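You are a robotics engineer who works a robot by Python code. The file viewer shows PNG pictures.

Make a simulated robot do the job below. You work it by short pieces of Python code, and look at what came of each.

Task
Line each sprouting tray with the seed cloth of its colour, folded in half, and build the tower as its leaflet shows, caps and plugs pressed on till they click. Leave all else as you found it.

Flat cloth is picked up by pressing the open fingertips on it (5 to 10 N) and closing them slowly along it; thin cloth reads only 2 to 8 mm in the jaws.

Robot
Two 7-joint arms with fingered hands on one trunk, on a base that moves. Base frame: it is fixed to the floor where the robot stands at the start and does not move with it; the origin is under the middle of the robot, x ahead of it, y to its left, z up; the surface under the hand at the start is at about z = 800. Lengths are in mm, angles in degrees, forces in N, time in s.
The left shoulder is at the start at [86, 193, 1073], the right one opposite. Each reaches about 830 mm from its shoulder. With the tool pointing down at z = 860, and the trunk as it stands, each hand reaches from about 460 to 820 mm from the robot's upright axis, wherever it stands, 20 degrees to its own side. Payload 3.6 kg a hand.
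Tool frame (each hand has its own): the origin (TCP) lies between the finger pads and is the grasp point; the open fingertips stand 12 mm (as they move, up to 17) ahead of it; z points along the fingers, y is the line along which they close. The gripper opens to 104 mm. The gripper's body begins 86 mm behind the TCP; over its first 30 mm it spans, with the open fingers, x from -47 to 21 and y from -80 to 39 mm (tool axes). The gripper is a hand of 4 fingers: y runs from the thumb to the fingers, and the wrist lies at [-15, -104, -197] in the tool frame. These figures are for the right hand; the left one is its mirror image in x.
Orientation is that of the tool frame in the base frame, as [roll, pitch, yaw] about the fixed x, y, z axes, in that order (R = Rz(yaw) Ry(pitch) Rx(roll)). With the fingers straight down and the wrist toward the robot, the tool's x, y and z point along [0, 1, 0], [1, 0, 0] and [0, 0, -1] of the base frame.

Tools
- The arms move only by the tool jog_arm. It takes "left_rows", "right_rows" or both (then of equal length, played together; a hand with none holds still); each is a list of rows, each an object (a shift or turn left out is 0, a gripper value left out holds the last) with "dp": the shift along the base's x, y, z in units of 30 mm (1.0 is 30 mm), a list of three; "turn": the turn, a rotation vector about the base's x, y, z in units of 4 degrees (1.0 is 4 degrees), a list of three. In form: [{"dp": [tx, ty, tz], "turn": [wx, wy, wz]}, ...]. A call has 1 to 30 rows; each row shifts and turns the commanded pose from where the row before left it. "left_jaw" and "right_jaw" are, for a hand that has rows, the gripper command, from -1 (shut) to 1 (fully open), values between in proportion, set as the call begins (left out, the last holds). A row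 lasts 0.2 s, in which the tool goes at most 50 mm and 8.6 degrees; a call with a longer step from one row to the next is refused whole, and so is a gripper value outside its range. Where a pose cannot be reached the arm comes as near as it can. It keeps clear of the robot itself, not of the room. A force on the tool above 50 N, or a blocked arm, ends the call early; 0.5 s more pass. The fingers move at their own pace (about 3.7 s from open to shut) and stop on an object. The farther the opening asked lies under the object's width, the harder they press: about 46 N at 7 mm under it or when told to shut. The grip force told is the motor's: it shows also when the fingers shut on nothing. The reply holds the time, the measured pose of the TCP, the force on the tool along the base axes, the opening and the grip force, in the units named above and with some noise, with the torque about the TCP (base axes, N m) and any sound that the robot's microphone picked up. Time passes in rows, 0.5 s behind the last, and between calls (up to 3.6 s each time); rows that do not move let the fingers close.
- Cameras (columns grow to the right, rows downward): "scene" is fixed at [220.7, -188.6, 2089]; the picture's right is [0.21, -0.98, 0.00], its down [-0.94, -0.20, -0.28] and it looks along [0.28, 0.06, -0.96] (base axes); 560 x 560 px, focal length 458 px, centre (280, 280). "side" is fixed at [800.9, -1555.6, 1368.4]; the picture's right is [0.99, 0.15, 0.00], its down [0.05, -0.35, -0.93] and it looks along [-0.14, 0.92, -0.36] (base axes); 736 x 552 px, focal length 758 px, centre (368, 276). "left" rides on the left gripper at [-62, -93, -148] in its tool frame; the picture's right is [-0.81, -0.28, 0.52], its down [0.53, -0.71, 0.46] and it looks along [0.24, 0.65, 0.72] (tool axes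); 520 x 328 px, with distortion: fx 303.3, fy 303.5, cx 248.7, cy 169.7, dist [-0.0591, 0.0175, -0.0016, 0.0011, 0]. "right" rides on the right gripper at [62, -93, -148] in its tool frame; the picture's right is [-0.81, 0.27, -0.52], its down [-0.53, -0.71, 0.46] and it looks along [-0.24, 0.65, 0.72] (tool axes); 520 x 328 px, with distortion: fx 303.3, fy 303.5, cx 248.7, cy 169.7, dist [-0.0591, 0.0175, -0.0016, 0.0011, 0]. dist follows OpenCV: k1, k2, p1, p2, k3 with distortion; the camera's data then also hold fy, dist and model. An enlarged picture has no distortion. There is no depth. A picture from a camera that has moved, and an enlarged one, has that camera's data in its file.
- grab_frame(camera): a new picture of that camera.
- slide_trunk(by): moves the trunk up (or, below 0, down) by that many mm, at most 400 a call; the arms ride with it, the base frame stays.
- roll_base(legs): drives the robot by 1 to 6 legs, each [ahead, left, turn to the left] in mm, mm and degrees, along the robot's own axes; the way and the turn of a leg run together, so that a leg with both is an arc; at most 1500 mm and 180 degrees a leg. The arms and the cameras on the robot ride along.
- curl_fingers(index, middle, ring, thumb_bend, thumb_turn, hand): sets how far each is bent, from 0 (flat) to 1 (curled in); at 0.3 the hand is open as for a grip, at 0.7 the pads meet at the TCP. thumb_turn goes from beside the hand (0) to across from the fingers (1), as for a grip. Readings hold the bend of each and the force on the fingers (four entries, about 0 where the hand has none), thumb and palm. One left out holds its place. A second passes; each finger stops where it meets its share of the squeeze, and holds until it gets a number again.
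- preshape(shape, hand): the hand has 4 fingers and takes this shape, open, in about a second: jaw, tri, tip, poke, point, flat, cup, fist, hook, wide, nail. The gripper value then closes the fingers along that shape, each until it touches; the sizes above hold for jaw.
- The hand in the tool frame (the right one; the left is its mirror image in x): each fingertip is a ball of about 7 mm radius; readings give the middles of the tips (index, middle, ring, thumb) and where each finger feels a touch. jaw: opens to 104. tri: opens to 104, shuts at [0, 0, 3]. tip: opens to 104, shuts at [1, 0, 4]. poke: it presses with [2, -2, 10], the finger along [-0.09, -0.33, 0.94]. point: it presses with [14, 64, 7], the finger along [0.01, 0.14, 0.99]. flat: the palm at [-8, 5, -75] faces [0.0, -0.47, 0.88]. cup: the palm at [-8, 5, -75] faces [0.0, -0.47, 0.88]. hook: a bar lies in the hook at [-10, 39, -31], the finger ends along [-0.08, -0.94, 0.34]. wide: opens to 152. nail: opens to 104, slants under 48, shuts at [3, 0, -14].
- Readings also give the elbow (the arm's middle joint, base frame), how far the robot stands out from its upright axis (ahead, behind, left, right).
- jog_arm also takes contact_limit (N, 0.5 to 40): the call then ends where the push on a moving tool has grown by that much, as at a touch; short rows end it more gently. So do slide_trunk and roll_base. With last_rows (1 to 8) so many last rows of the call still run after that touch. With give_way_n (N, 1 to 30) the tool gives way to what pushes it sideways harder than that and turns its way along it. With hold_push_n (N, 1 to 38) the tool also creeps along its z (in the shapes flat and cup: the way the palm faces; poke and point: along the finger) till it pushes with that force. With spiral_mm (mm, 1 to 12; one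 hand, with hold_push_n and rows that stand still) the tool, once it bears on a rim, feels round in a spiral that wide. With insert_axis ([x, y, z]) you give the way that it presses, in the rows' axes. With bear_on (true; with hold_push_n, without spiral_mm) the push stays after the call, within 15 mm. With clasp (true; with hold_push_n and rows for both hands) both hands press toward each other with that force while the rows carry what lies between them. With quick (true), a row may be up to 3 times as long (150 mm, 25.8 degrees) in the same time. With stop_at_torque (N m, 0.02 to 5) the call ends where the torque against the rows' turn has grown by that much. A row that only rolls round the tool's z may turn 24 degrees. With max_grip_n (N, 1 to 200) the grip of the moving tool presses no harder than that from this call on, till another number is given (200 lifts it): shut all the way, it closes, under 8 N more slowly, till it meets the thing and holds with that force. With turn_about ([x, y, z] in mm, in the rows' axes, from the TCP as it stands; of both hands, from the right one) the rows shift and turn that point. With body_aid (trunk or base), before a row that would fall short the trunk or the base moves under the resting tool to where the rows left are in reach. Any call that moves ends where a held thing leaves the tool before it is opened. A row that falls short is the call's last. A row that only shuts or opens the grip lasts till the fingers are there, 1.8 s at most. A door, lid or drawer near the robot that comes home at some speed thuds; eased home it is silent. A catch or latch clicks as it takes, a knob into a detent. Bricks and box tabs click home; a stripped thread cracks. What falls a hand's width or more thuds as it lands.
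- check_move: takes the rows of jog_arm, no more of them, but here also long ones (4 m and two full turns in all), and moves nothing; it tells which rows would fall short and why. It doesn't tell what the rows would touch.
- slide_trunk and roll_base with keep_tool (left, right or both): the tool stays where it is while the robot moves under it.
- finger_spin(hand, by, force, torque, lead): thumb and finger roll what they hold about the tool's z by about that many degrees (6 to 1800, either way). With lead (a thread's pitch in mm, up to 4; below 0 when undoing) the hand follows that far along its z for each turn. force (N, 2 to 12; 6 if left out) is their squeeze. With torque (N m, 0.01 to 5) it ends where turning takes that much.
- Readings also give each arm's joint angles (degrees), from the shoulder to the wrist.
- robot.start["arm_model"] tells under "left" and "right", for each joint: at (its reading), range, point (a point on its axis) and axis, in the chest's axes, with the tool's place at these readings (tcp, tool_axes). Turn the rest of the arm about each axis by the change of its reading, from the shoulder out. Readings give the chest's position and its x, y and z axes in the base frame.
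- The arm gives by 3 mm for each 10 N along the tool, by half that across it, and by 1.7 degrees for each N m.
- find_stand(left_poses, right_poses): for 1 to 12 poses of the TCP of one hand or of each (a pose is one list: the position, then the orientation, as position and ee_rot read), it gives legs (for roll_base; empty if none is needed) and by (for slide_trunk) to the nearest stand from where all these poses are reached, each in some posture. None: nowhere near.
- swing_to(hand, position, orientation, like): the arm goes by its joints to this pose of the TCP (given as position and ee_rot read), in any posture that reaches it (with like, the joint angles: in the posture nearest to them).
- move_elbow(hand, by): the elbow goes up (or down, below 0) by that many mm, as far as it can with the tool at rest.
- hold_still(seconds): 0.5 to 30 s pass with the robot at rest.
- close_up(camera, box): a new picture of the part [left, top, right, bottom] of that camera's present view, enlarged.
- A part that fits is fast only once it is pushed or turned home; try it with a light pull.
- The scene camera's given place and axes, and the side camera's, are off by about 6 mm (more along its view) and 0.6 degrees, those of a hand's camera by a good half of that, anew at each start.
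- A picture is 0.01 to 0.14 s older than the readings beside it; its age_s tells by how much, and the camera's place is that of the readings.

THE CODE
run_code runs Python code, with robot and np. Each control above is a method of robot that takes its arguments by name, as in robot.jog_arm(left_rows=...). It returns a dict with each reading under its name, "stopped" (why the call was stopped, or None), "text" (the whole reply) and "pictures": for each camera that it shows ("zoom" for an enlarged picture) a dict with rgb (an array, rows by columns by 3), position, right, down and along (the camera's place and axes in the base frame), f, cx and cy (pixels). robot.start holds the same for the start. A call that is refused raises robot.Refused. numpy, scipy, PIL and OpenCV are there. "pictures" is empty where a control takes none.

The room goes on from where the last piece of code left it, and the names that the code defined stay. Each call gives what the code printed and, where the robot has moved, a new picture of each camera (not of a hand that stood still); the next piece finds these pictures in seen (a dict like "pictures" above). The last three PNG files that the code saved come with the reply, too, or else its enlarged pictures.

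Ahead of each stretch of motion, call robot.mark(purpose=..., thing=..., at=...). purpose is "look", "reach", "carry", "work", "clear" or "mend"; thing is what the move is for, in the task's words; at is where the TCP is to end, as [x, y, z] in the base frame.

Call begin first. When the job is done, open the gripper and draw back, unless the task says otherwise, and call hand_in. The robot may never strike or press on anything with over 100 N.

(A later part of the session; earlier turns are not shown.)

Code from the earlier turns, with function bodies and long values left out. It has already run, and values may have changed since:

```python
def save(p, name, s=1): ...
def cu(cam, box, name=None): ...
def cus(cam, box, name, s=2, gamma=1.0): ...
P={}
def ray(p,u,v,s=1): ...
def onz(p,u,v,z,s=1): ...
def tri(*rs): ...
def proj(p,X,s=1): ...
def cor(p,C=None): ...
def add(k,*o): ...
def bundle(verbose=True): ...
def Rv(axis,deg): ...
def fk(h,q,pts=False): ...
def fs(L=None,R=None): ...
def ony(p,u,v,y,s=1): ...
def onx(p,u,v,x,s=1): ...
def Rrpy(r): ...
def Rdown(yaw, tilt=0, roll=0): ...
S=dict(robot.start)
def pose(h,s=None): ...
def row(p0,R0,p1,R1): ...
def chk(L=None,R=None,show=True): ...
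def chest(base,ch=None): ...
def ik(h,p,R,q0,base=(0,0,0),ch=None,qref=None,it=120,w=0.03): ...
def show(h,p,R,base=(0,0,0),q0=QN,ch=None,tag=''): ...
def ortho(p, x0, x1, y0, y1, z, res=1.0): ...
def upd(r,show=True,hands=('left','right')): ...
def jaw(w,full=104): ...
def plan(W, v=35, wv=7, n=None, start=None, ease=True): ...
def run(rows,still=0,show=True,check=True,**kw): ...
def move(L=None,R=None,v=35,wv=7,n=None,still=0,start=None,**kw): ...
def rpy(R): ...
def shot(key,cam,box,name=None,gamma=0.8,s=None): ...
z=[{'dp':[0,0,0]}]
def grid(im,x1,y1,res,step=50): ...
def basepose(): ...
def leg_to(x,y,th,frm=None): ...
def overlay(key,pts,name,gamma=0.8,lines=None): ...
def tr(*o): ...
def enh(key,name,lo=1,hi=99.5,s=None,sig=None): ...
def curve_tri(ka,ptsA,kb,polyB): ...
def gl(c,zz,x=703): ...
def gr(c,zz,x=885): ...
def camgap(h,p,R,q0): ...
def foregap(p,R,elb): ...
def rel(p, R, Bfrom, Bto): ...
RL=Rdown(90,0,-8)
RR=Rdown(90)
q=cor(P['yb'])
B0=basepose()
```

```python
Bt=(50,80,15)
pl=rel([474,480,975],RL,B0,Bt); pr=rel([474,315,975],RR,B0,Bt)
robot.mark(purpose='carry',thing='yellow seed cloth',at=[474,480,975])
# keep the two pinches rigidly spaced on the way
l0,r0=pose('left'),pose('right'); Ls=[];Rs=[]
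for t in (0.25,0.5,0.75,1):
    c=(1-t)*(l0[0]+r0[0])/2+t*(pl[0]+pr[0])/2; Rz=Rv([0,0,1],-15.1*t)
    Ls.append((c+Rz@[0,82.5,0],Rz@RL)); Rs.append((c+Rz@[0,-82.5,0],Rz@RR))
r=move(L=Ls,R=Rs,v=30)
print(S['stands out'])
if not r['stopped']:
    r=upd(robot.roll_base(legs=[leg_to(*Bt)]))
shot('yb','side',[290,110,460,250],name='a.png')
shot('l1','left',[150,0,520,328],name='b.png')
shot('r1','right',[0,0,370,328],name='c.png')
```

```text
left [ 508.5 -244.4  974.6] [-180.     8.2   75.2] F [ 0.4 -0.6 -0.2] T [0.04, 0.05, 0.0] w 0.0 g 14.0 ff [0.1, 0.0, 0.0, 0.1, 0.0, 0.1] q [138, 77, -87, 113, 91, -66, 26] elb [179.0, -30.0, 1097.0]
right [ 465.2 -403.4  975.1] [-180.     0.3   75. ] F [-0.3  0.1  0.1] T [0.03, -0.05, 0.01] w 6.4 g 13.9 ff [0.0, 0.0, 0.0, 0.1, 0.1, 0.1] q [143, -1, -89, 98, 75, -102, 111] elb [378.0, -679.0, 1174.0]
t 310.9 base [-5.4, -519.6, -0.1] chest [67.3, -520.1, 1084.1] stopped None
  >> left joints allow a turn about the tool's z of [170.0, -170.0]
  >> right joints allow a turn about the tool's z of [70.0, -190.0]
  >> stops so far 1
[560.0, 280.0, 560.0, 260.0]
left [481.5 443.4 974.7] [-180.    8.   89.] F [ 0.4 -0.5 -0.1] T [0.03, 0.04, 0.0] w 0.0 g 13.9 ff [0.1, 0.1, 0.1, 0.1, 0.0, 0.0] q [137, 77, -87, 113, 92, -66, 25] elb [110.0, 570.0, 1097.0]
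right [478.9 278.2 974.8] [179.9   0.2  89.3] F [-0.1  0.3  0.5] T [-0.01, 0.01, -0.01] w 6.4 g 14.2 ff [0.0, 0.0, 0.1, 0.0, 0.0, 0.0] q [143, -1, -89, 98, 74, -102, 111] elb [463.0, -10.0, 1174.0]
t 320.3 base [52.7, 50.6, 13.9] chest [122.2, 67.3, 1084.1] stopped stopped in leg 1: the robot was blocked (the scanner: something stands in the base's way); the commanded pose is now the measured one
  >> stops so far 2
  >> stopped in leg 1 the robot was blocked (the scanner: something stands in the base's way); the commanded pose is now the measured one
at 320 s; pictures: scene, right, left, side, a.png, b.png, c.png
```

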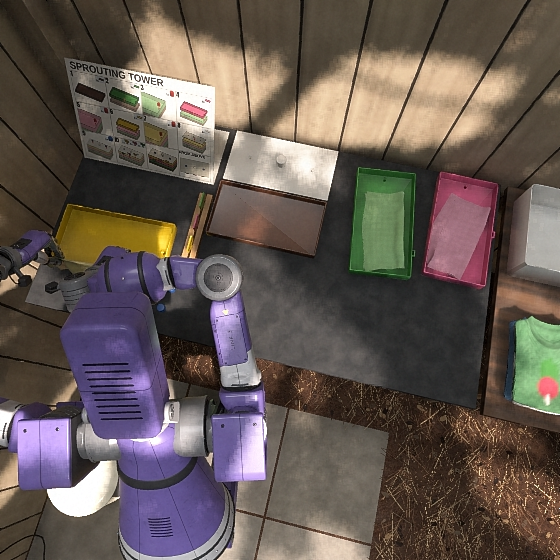

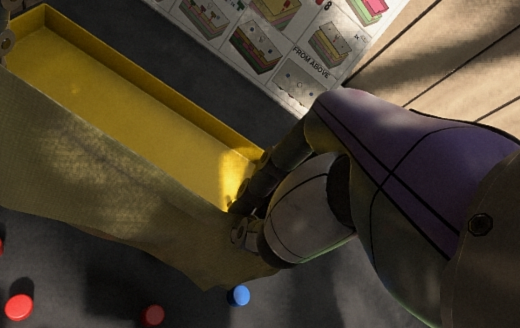

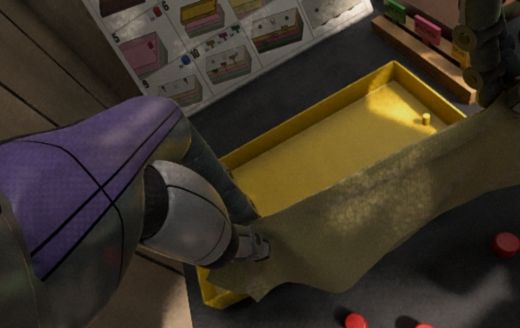

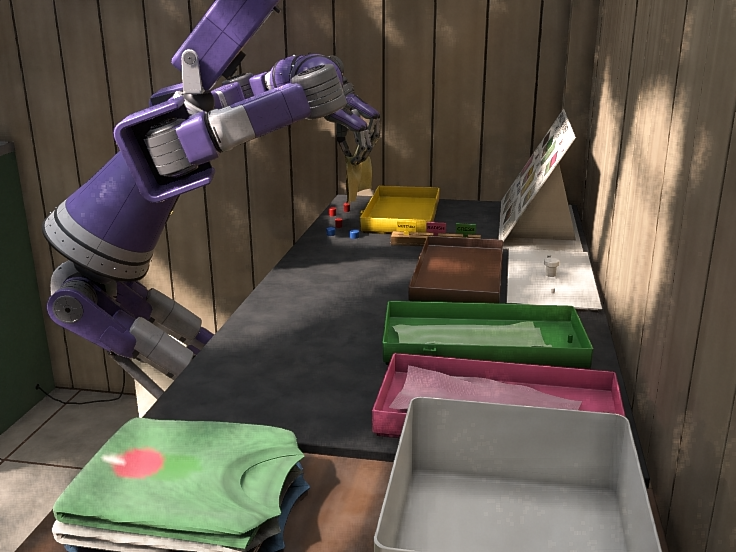

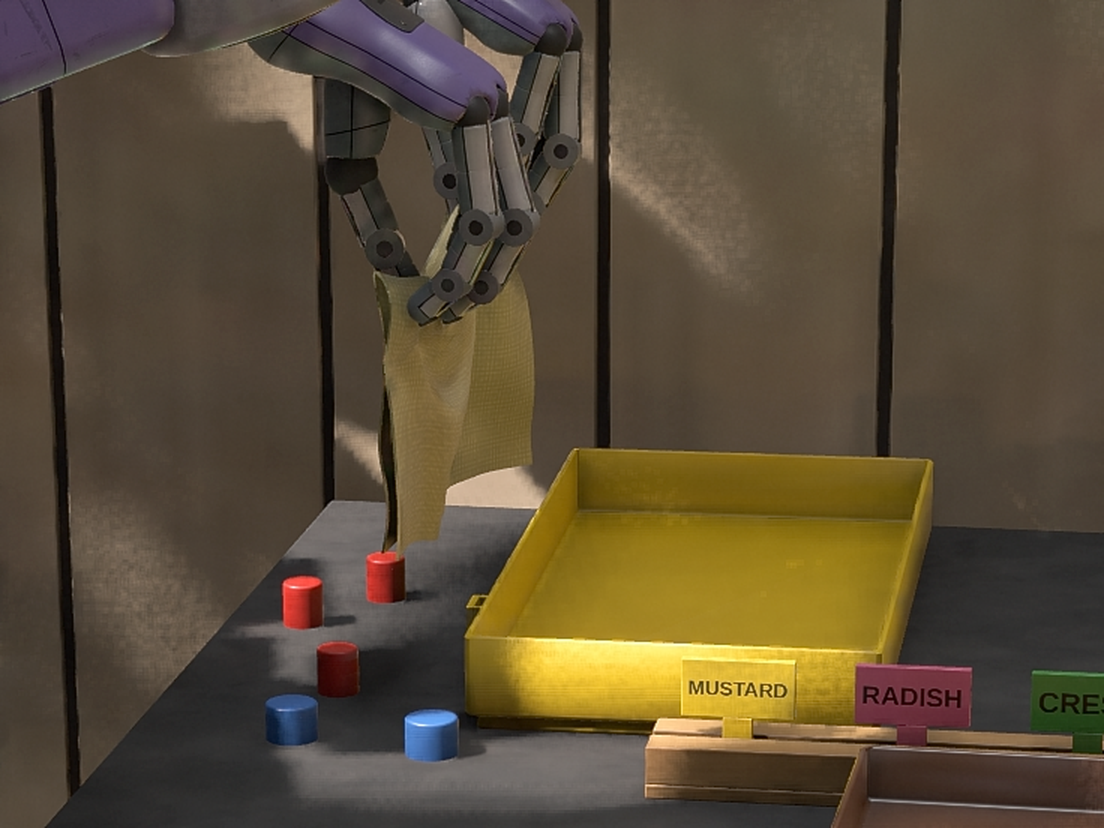

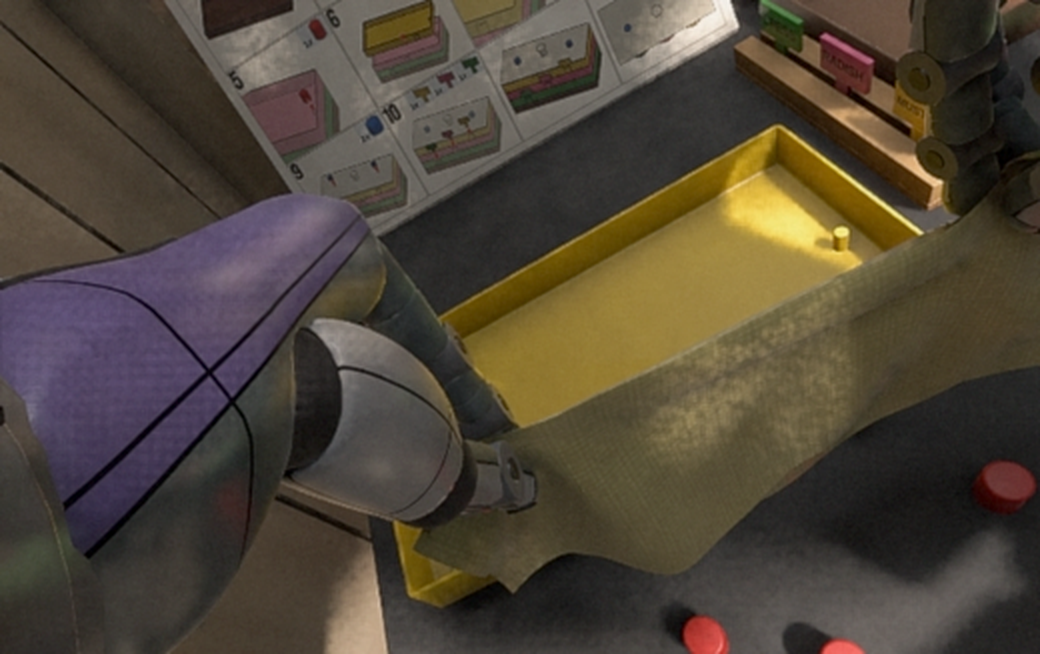

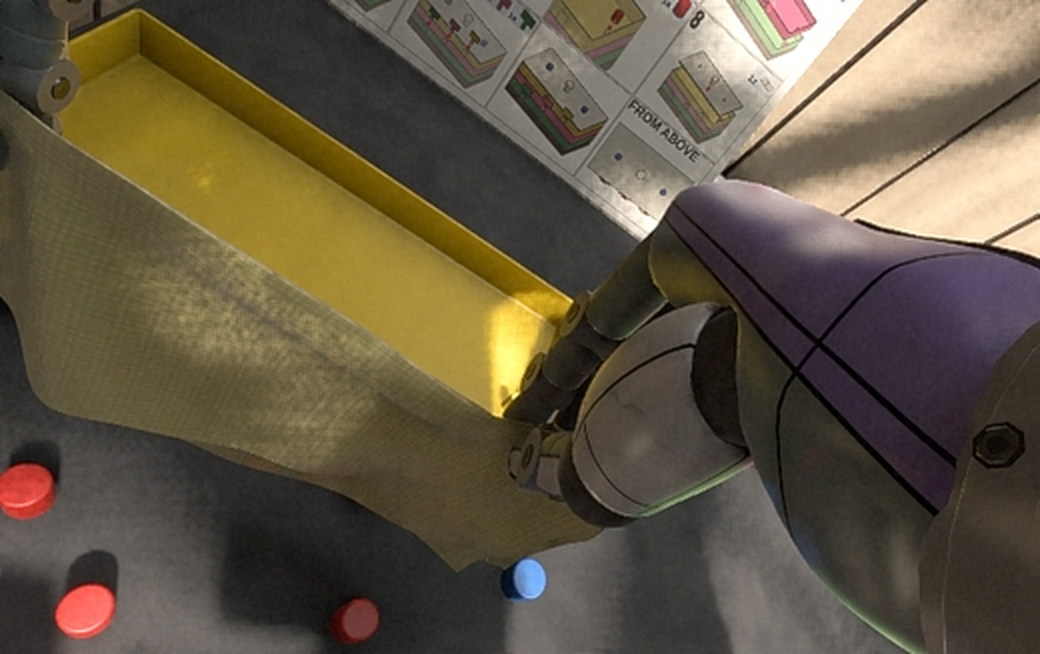

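```python
path=[(478,476,956),(492,480,943),(520,480,925),(560,480,897),(600,480,870),(622,480,855),(638,480,846)]
Ls=[([x,y,zz],RL) for x,y,zz in path]; Rs=[([x,y-165,zz],RR) for x,y,zz in path]
r=chk(Ls,Rs)
if 'every row' in r['text']:
    robot.mark(purpose='carry',thing='yellow seed cloth',at=[638,480,846])
    r=move(L=Ls,R=Rs,v=14,still=2)
    shot('yb','side',[320,130,470,250],name='a.png')
    shot('l1','left',[150,0,520,328],name='b.png')
    shot('r1','right',[0,0,370,328],name='c.png')
```

```text
every row is in reach
left fingertips at the last pose, as now bent (base frame): [[643.0, 477.0, 842.0], [642.0, 490.0, 839.0], [638.0, 508.0, 842.0], [630.0, 481.0, 842.0]]
right fingertips at the last pose, as now bent (base frame): [[647.0, 321.0, 841.0], [653.0, 304.0, 844.0], [645.0, 287.0, 846.0], [634.0, 315.0, 845.0]]
left [637.9 480.1 846. ] [180.    8.   89.8] F [ 0.4 -0.5  0.2] T [0.04, 0.06, 0.01] w 0.0 g 13.7 ff [0.0, 0.0, 0.0, 0.0, 0.1, 0.0] q [122, 52, -92, 73, 92, -48, 9] elb [245.0, 531.0, 1061.0]
right [637.5 315.  845.8] [180.    0.3  89.8] F [-0.3  0.2  0.5] T [0.0, 0.0, 0.0] w 6.4 g 14.0 ff [0.0, 0.0, 0.0, 0.0, 0.1, 0.0] q [122, -6, -93, 62, 52, -83, 86] elb [468.0, 20.0, 1059.0]
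t 325.0 base [52.7, 50.6, 13.9] chest [122.4, 67.3, 1083.2] stopped None
  >> left_mean force [0.37, -0.36, 0.1]
  >> right_mean force [-0.28, 0.07, 0.31]
  >> left joints allow a turn about the tool's z of [50.0, -90.0]
  >> right joints allow a turn about the tool's z of [30.0, -100.0]
  >> stops so far 2
at 325 s; pictures: scene, right, left, side, a.png, b.png, c.png
```

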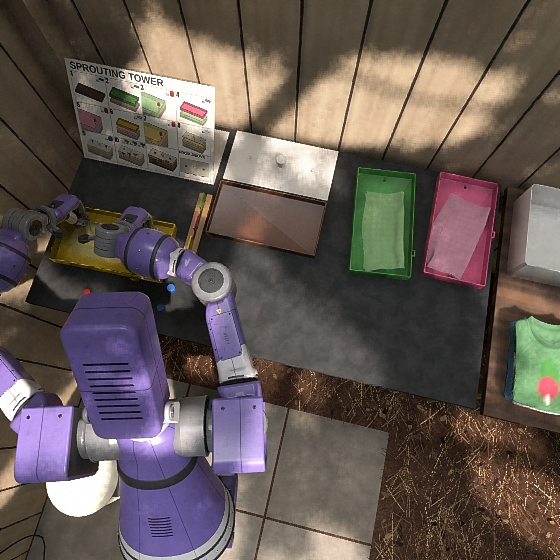

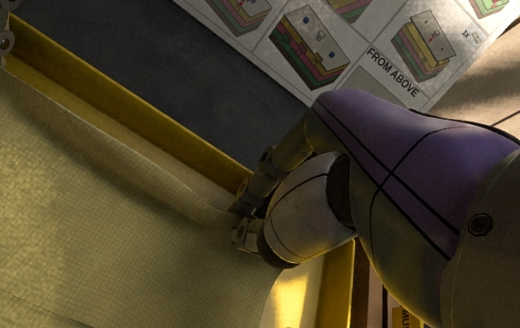

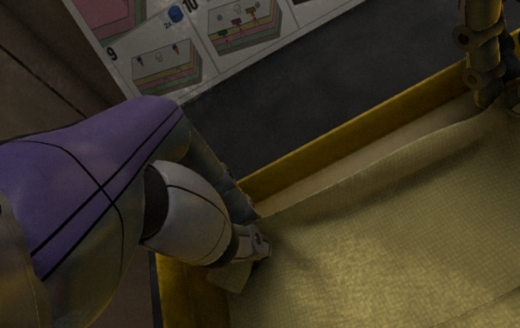

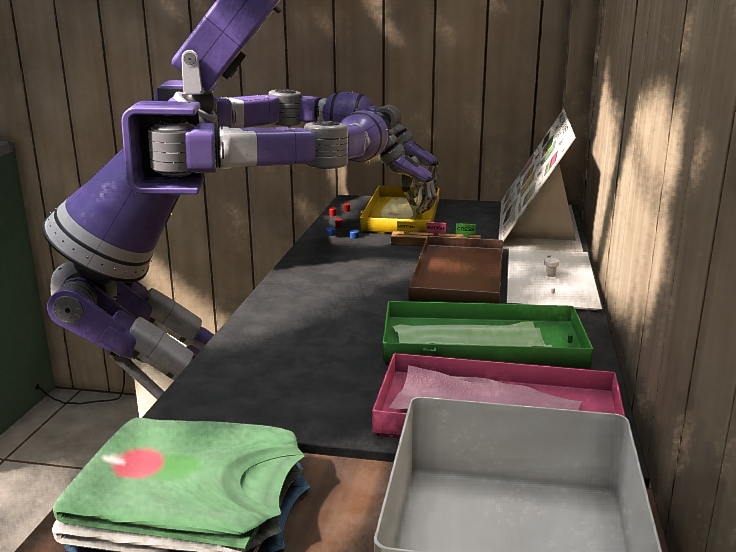

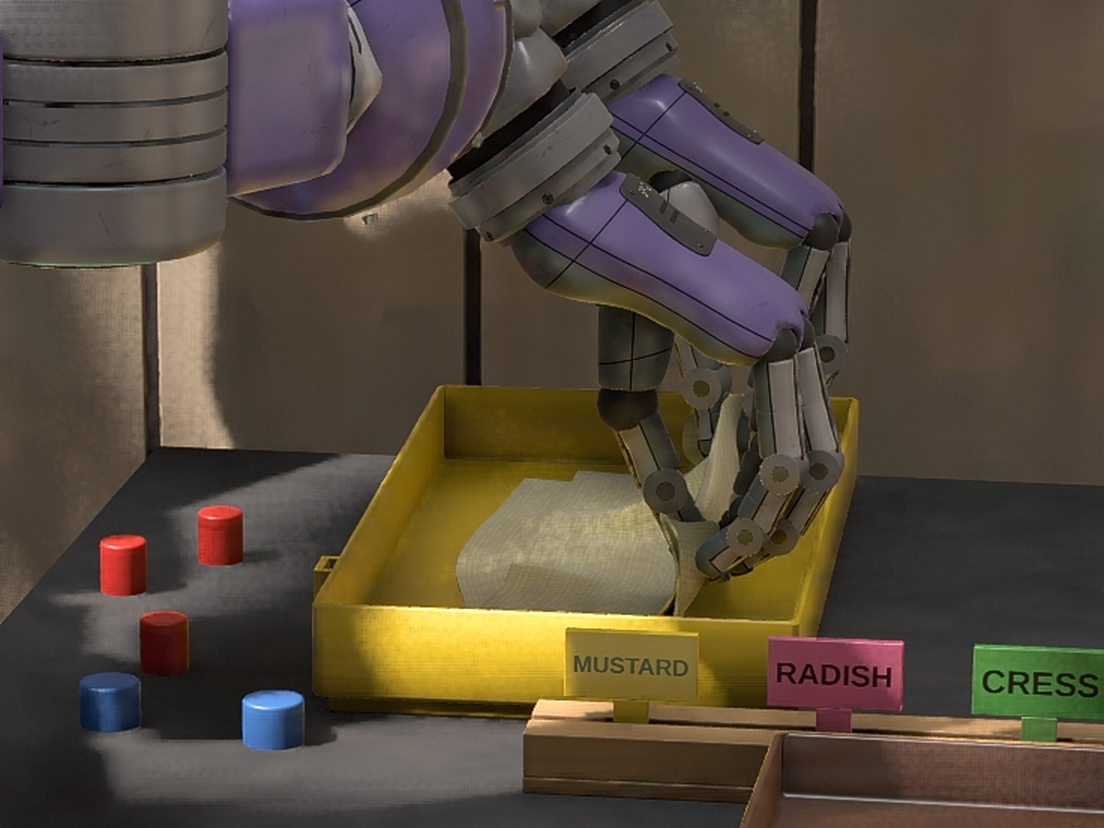

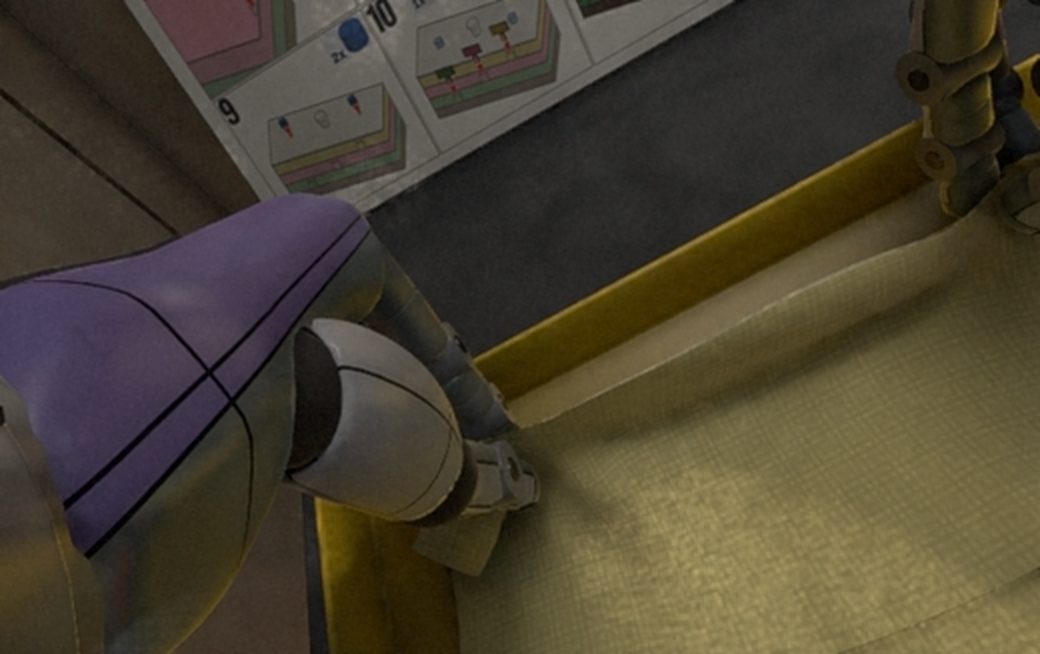

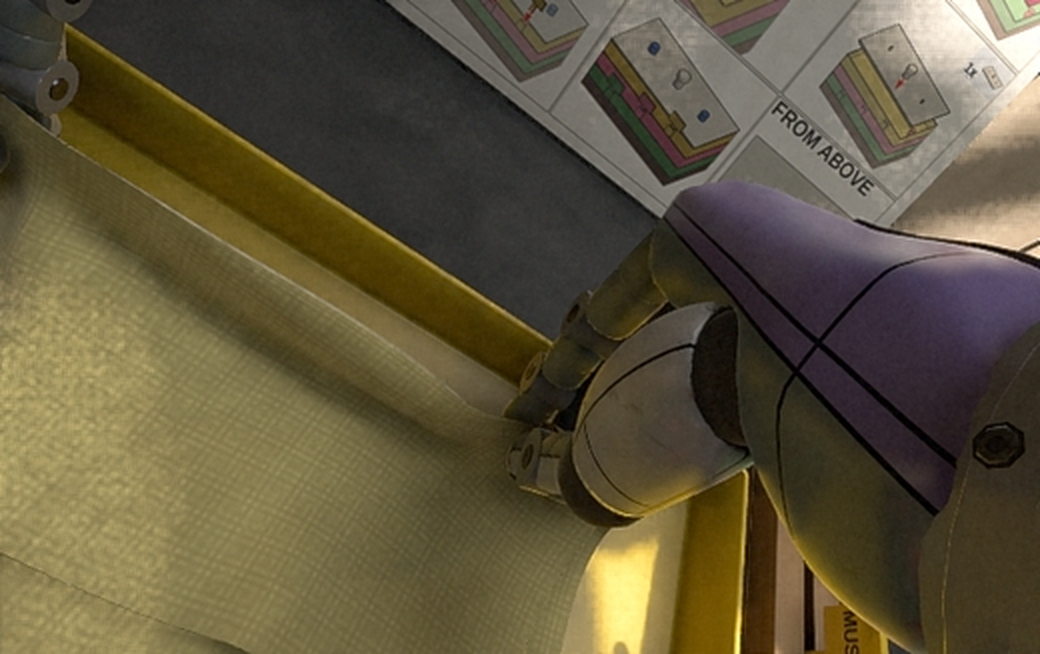

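```python
q=cor(P['yb'])
for k,(u,v) in dict(botL=(526,478),topL=(578,471),bulge=(457,570),b2=(465,605),top2=(512,565),top3=(485,600),pk=(322,560)).items(): print(k,onz(q,u,v,812,1.5).round(1))
print(onz(cor(P['r1']),0,553,813,2),onz(cor(P['r1']),250,652,813,2),onz(cor(P['l1']),1040,570,813,2),onz(cor(P['l1']),870,652,813,2))
shot('sc','scene',[40,190,190,300],name='a.png')
shot('l2','left',[0,0,520,328],name='b.png',gamma=0.6)
shot('r2','right',[0,0,520,328],name='c.png',gamma=0.6)
```

```text
botL [544.7 517.1 812. ]
topL [564.6 531.2 812. ]
bulge [535.7 376.8 812. ]
b2 [545.3 329.6 812. ]
top2 [555.8 386.8 812. ]
top3 [551.9 337.3 812. ]
pk [481.8 383.2 812. ]
[558.9 418.8 813. ] [560.3 359.2 813. ] [558.  369.1 813. ] [555.9 414.1 813. ]
at 325 s; pictures: a.png, b.png, c.png
```

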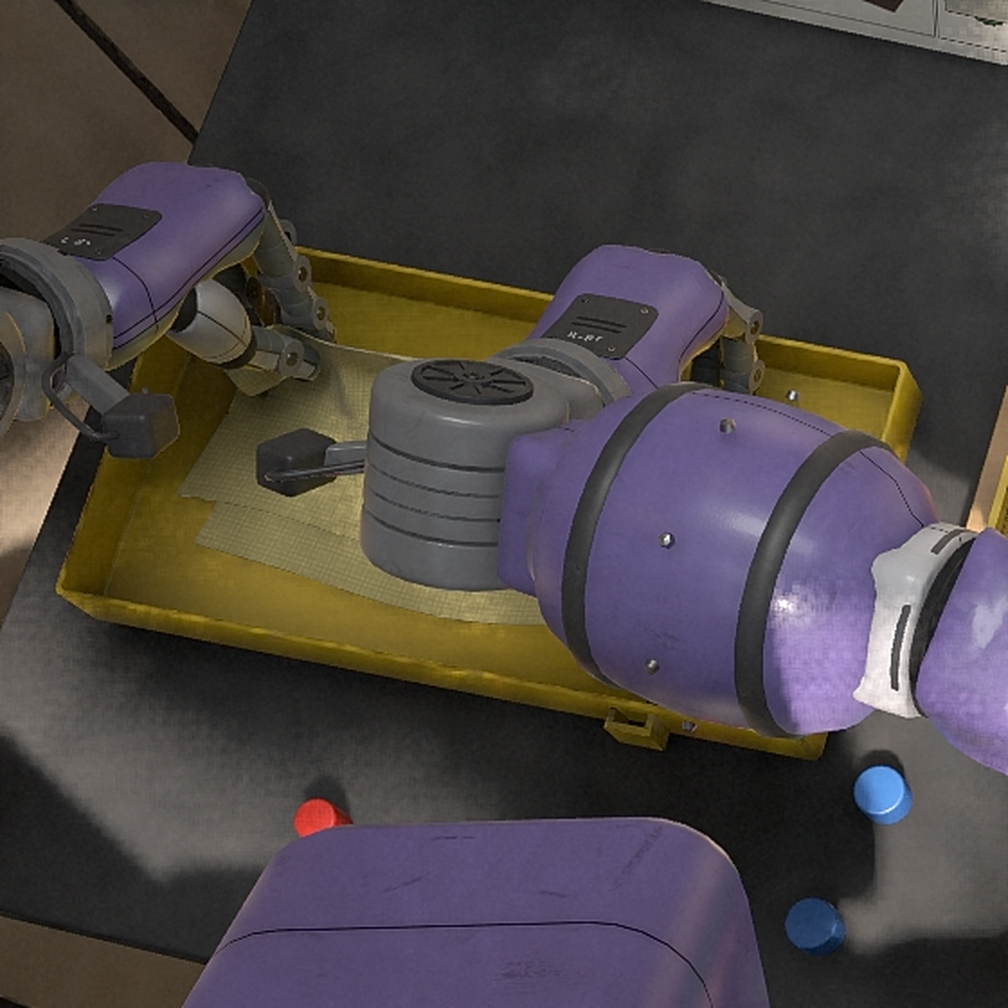

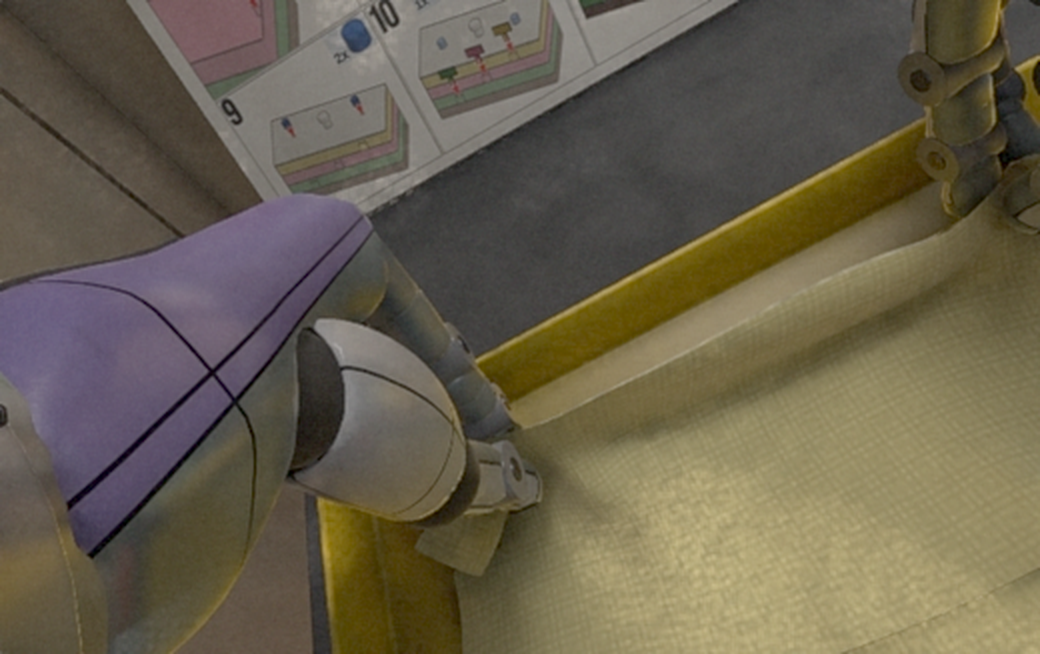

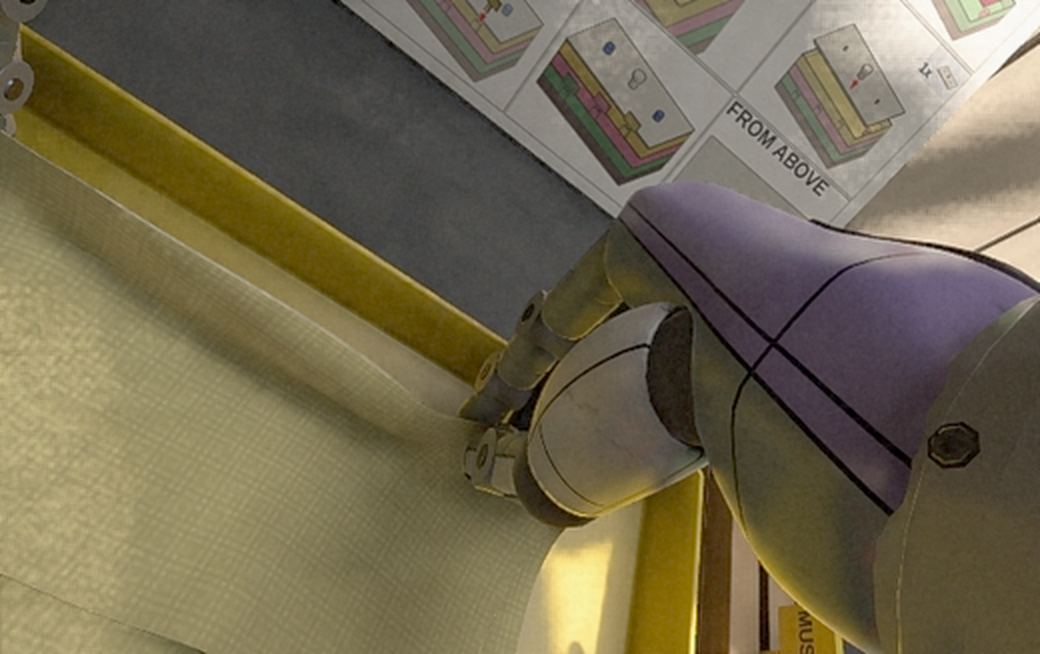

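```python
robot.mark(purpose='clear',thing='yellow seed cloth',at=[640,480,905])
up=[{'dp':[1/30,0,0]},{'dp':[1/30,0,0]}]+z*2+[{'dp':[0,0,6/30]}]*2+[{'dp':[0,0,12/30]}]*4
r=upd(robot.jog_arm(left_rows=up,right_rows=up,left_jaw=jaw(15),right_jaw=jaw(16)))
shot('yb','side',[340,150,460,245],name='a.png')
shot('l1','left',[150,0,520,328],name='b.png',gamma=0.6)
shot('r1','right',[0,0,370,328],name='c.png',gamma=0.6)
```

```text
left [639.9 480.  906.1] [180.    8.   89.8] F [ 0.4 -0.4  0. ] T [0.06, 0.04, 0.02] w 15.7 g 0.0 ff [0.0, 0.0, 0.0, 0.0, 0.0, 0.1] q [128, 51, -91, 73, 94, -55, 9] elb [246.0, 530.0, 1086.0]
right [639.7 314.9 906. ] [180.    0.2  89.8] F [-0.3 -0.2  0. ] T [0.01, -0.04, -0.01] w 16.6 g 0.1 ff [0.0, 0.1, 0.1, 0.1, 0.1, 0.0] q [127, -6, -88, 62, 55, -88, 82] elb [467.0, 19.9, 1089.0]
t 328.1 base [52.7, 50.6, 13.9] chest [122.3, 67.3, 1083.7] stopped None
  >> left joints allow a turn about the tool's z of [50.0, -80.0]
  >> right joints allow a turn about the tool's z of [20.0, -100.0]
  >> stops so far 2
at 328 s; pictures: scene, right, left, side, a.png, b.png, c.png
```

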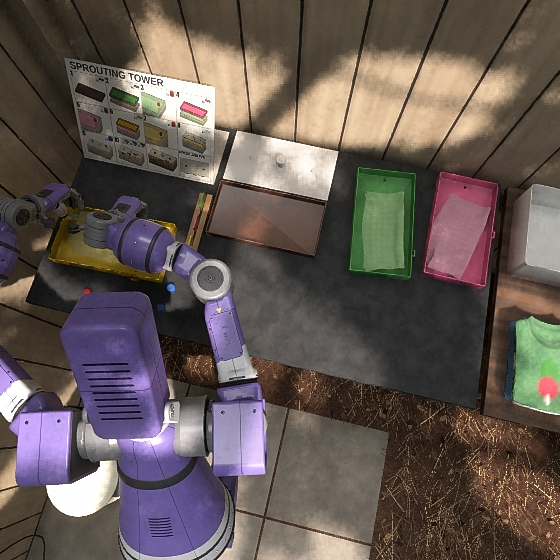

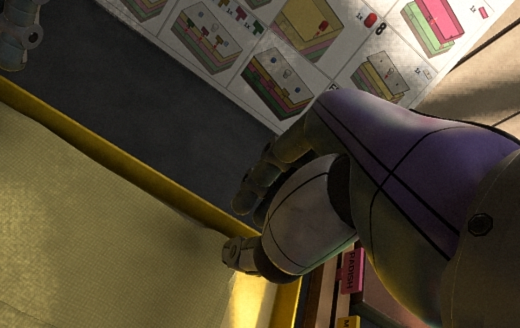

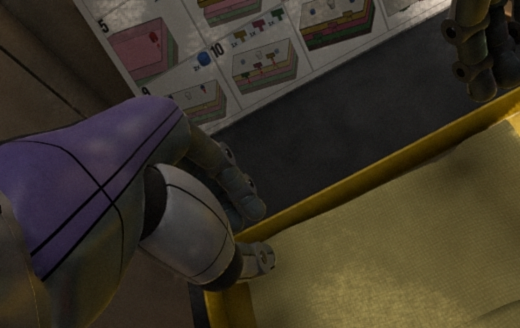

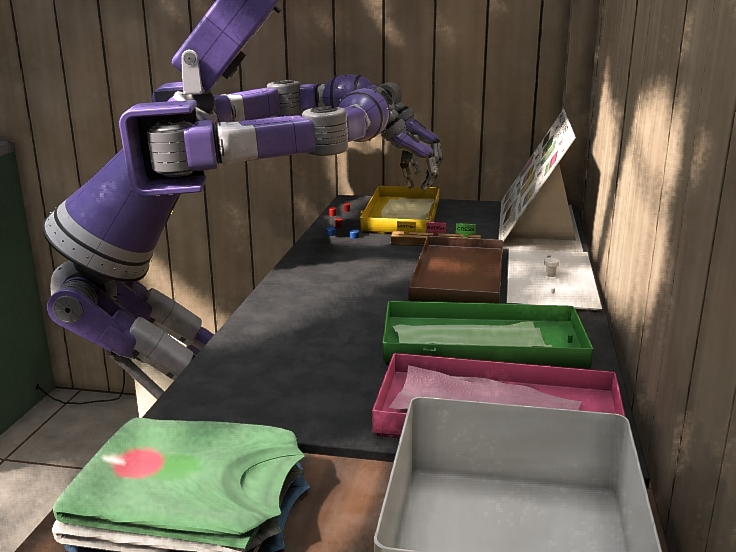

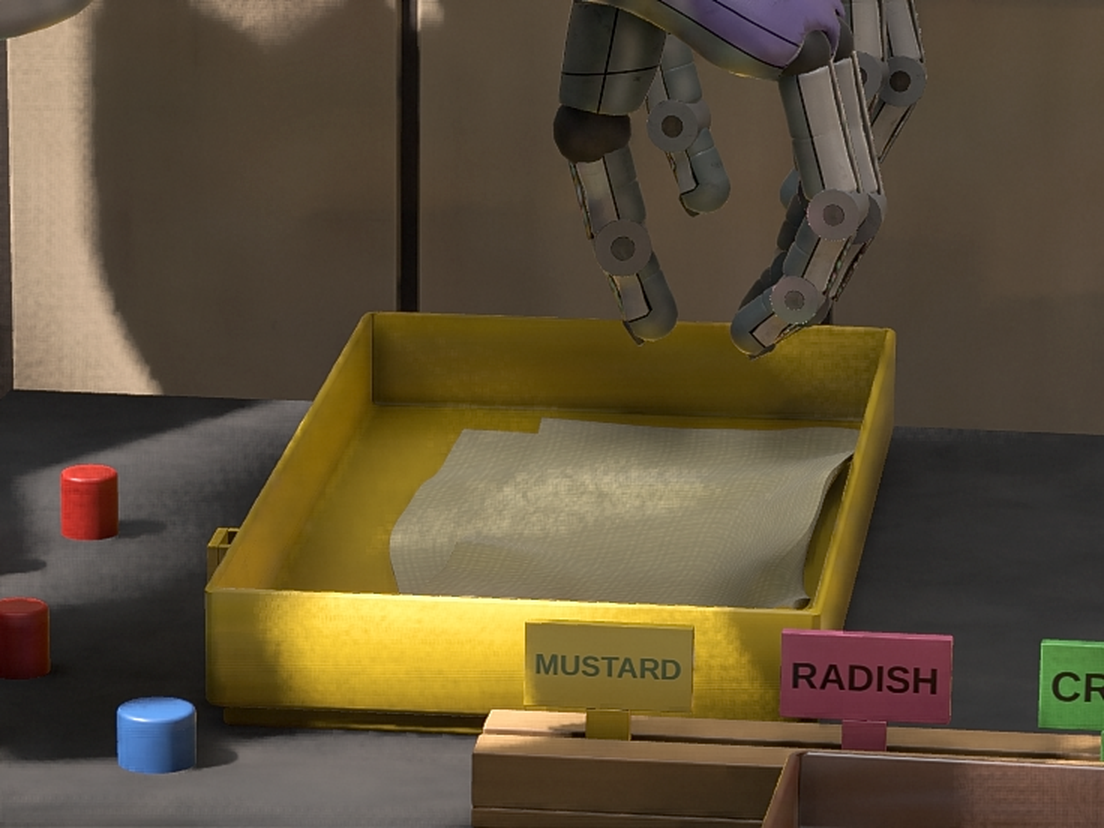

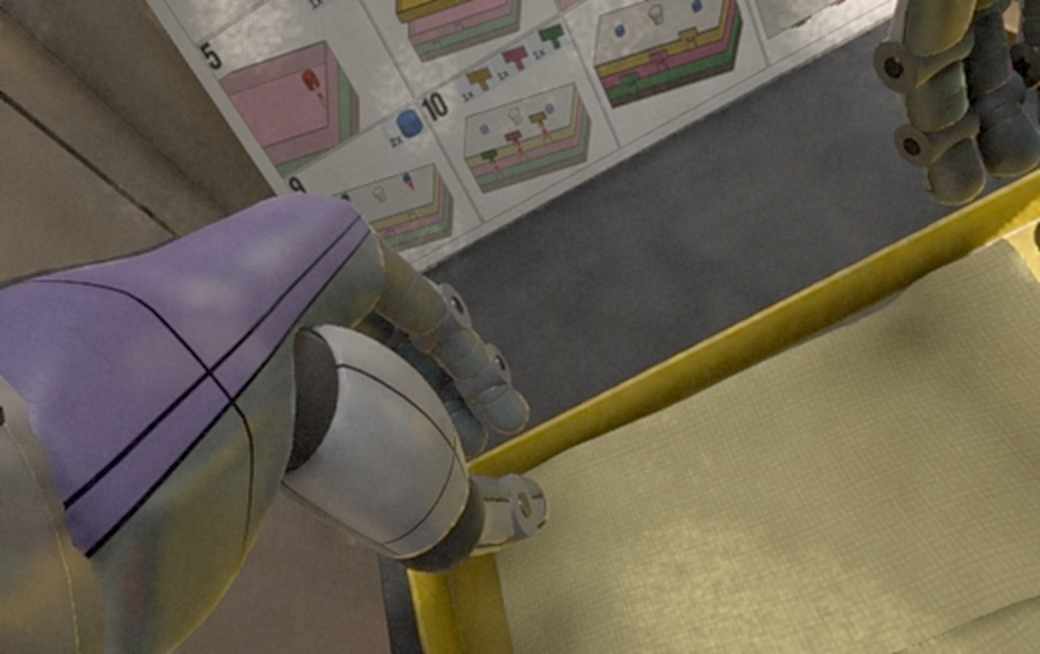

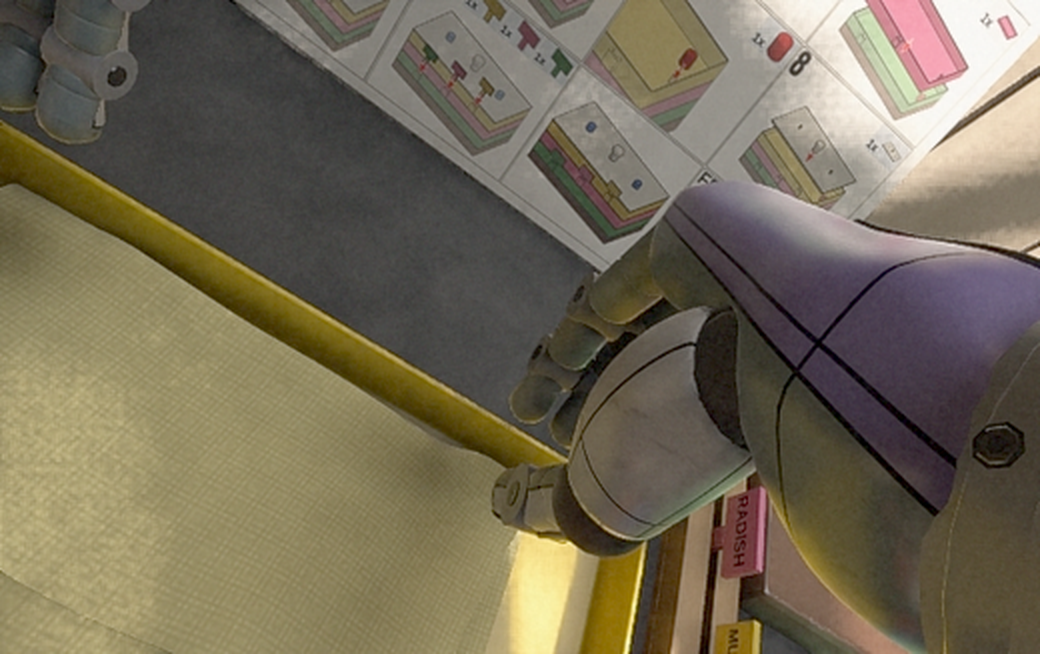

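```python
shot('lf','scene',[60,55,220,190],name='a.png')
shot('l2','left',[150,0,480,150],name='b.png',gamma=0.6)
shot('r2','right',[150,0,500,140],name='c.png',gamma=0.7)
```

```text
at 328 s; pictures: a.png, b.png, c.png
```

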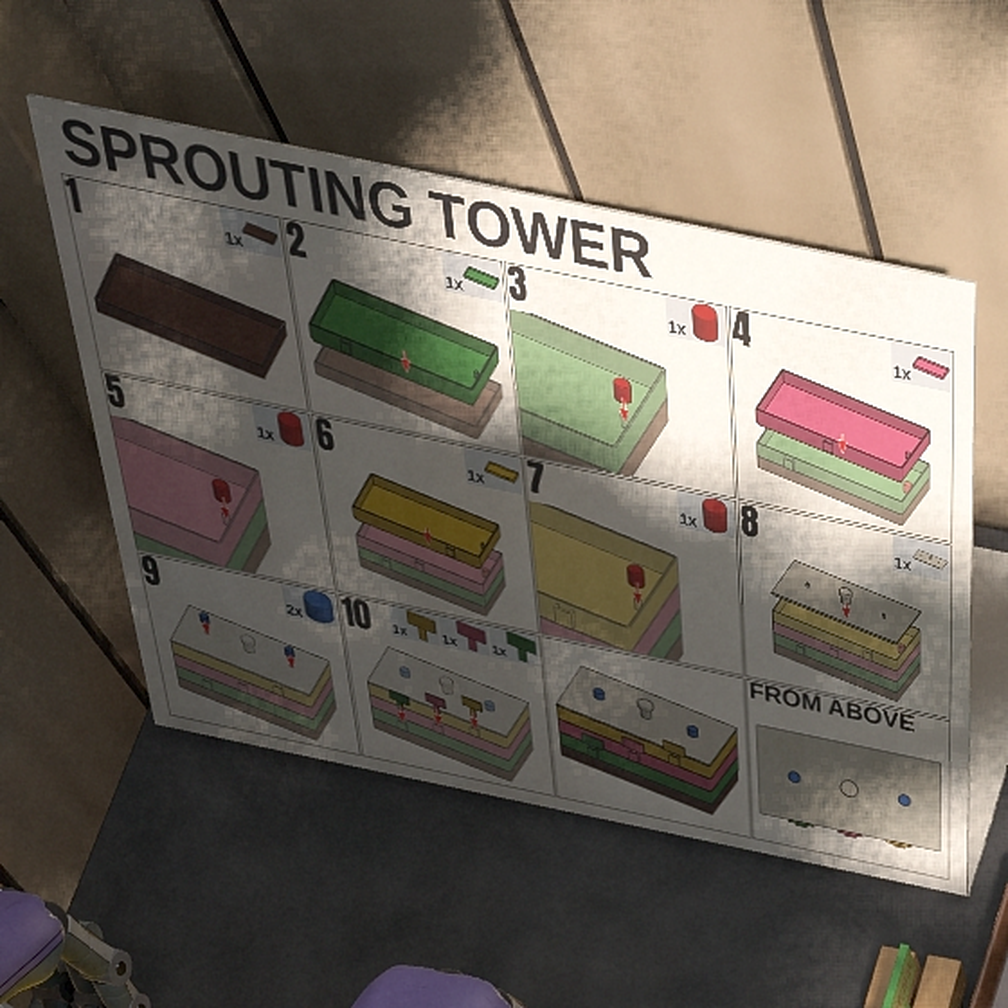

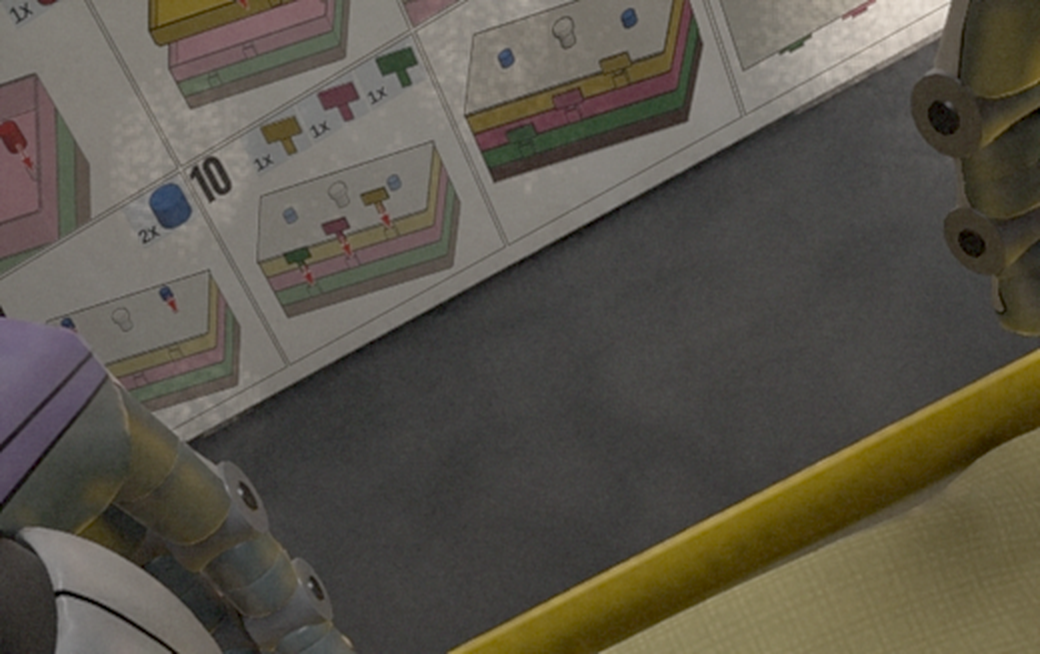

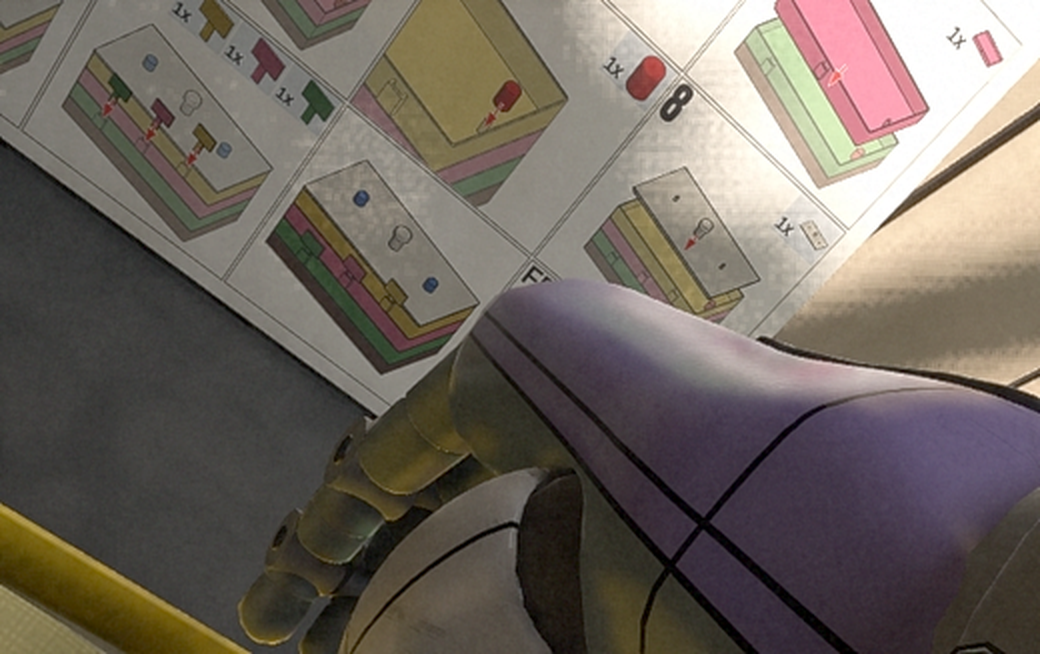

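```python
shot('gs2','scene',[335,160,435,290],name='a.png')
shot('ps2','scene',[410,165,510,295],name='b.png')
shot('bs2','scene',[200,120,345,265],name='c.png')
```

```text
at 328 s; pictures: a.png, b.png, c.png
```

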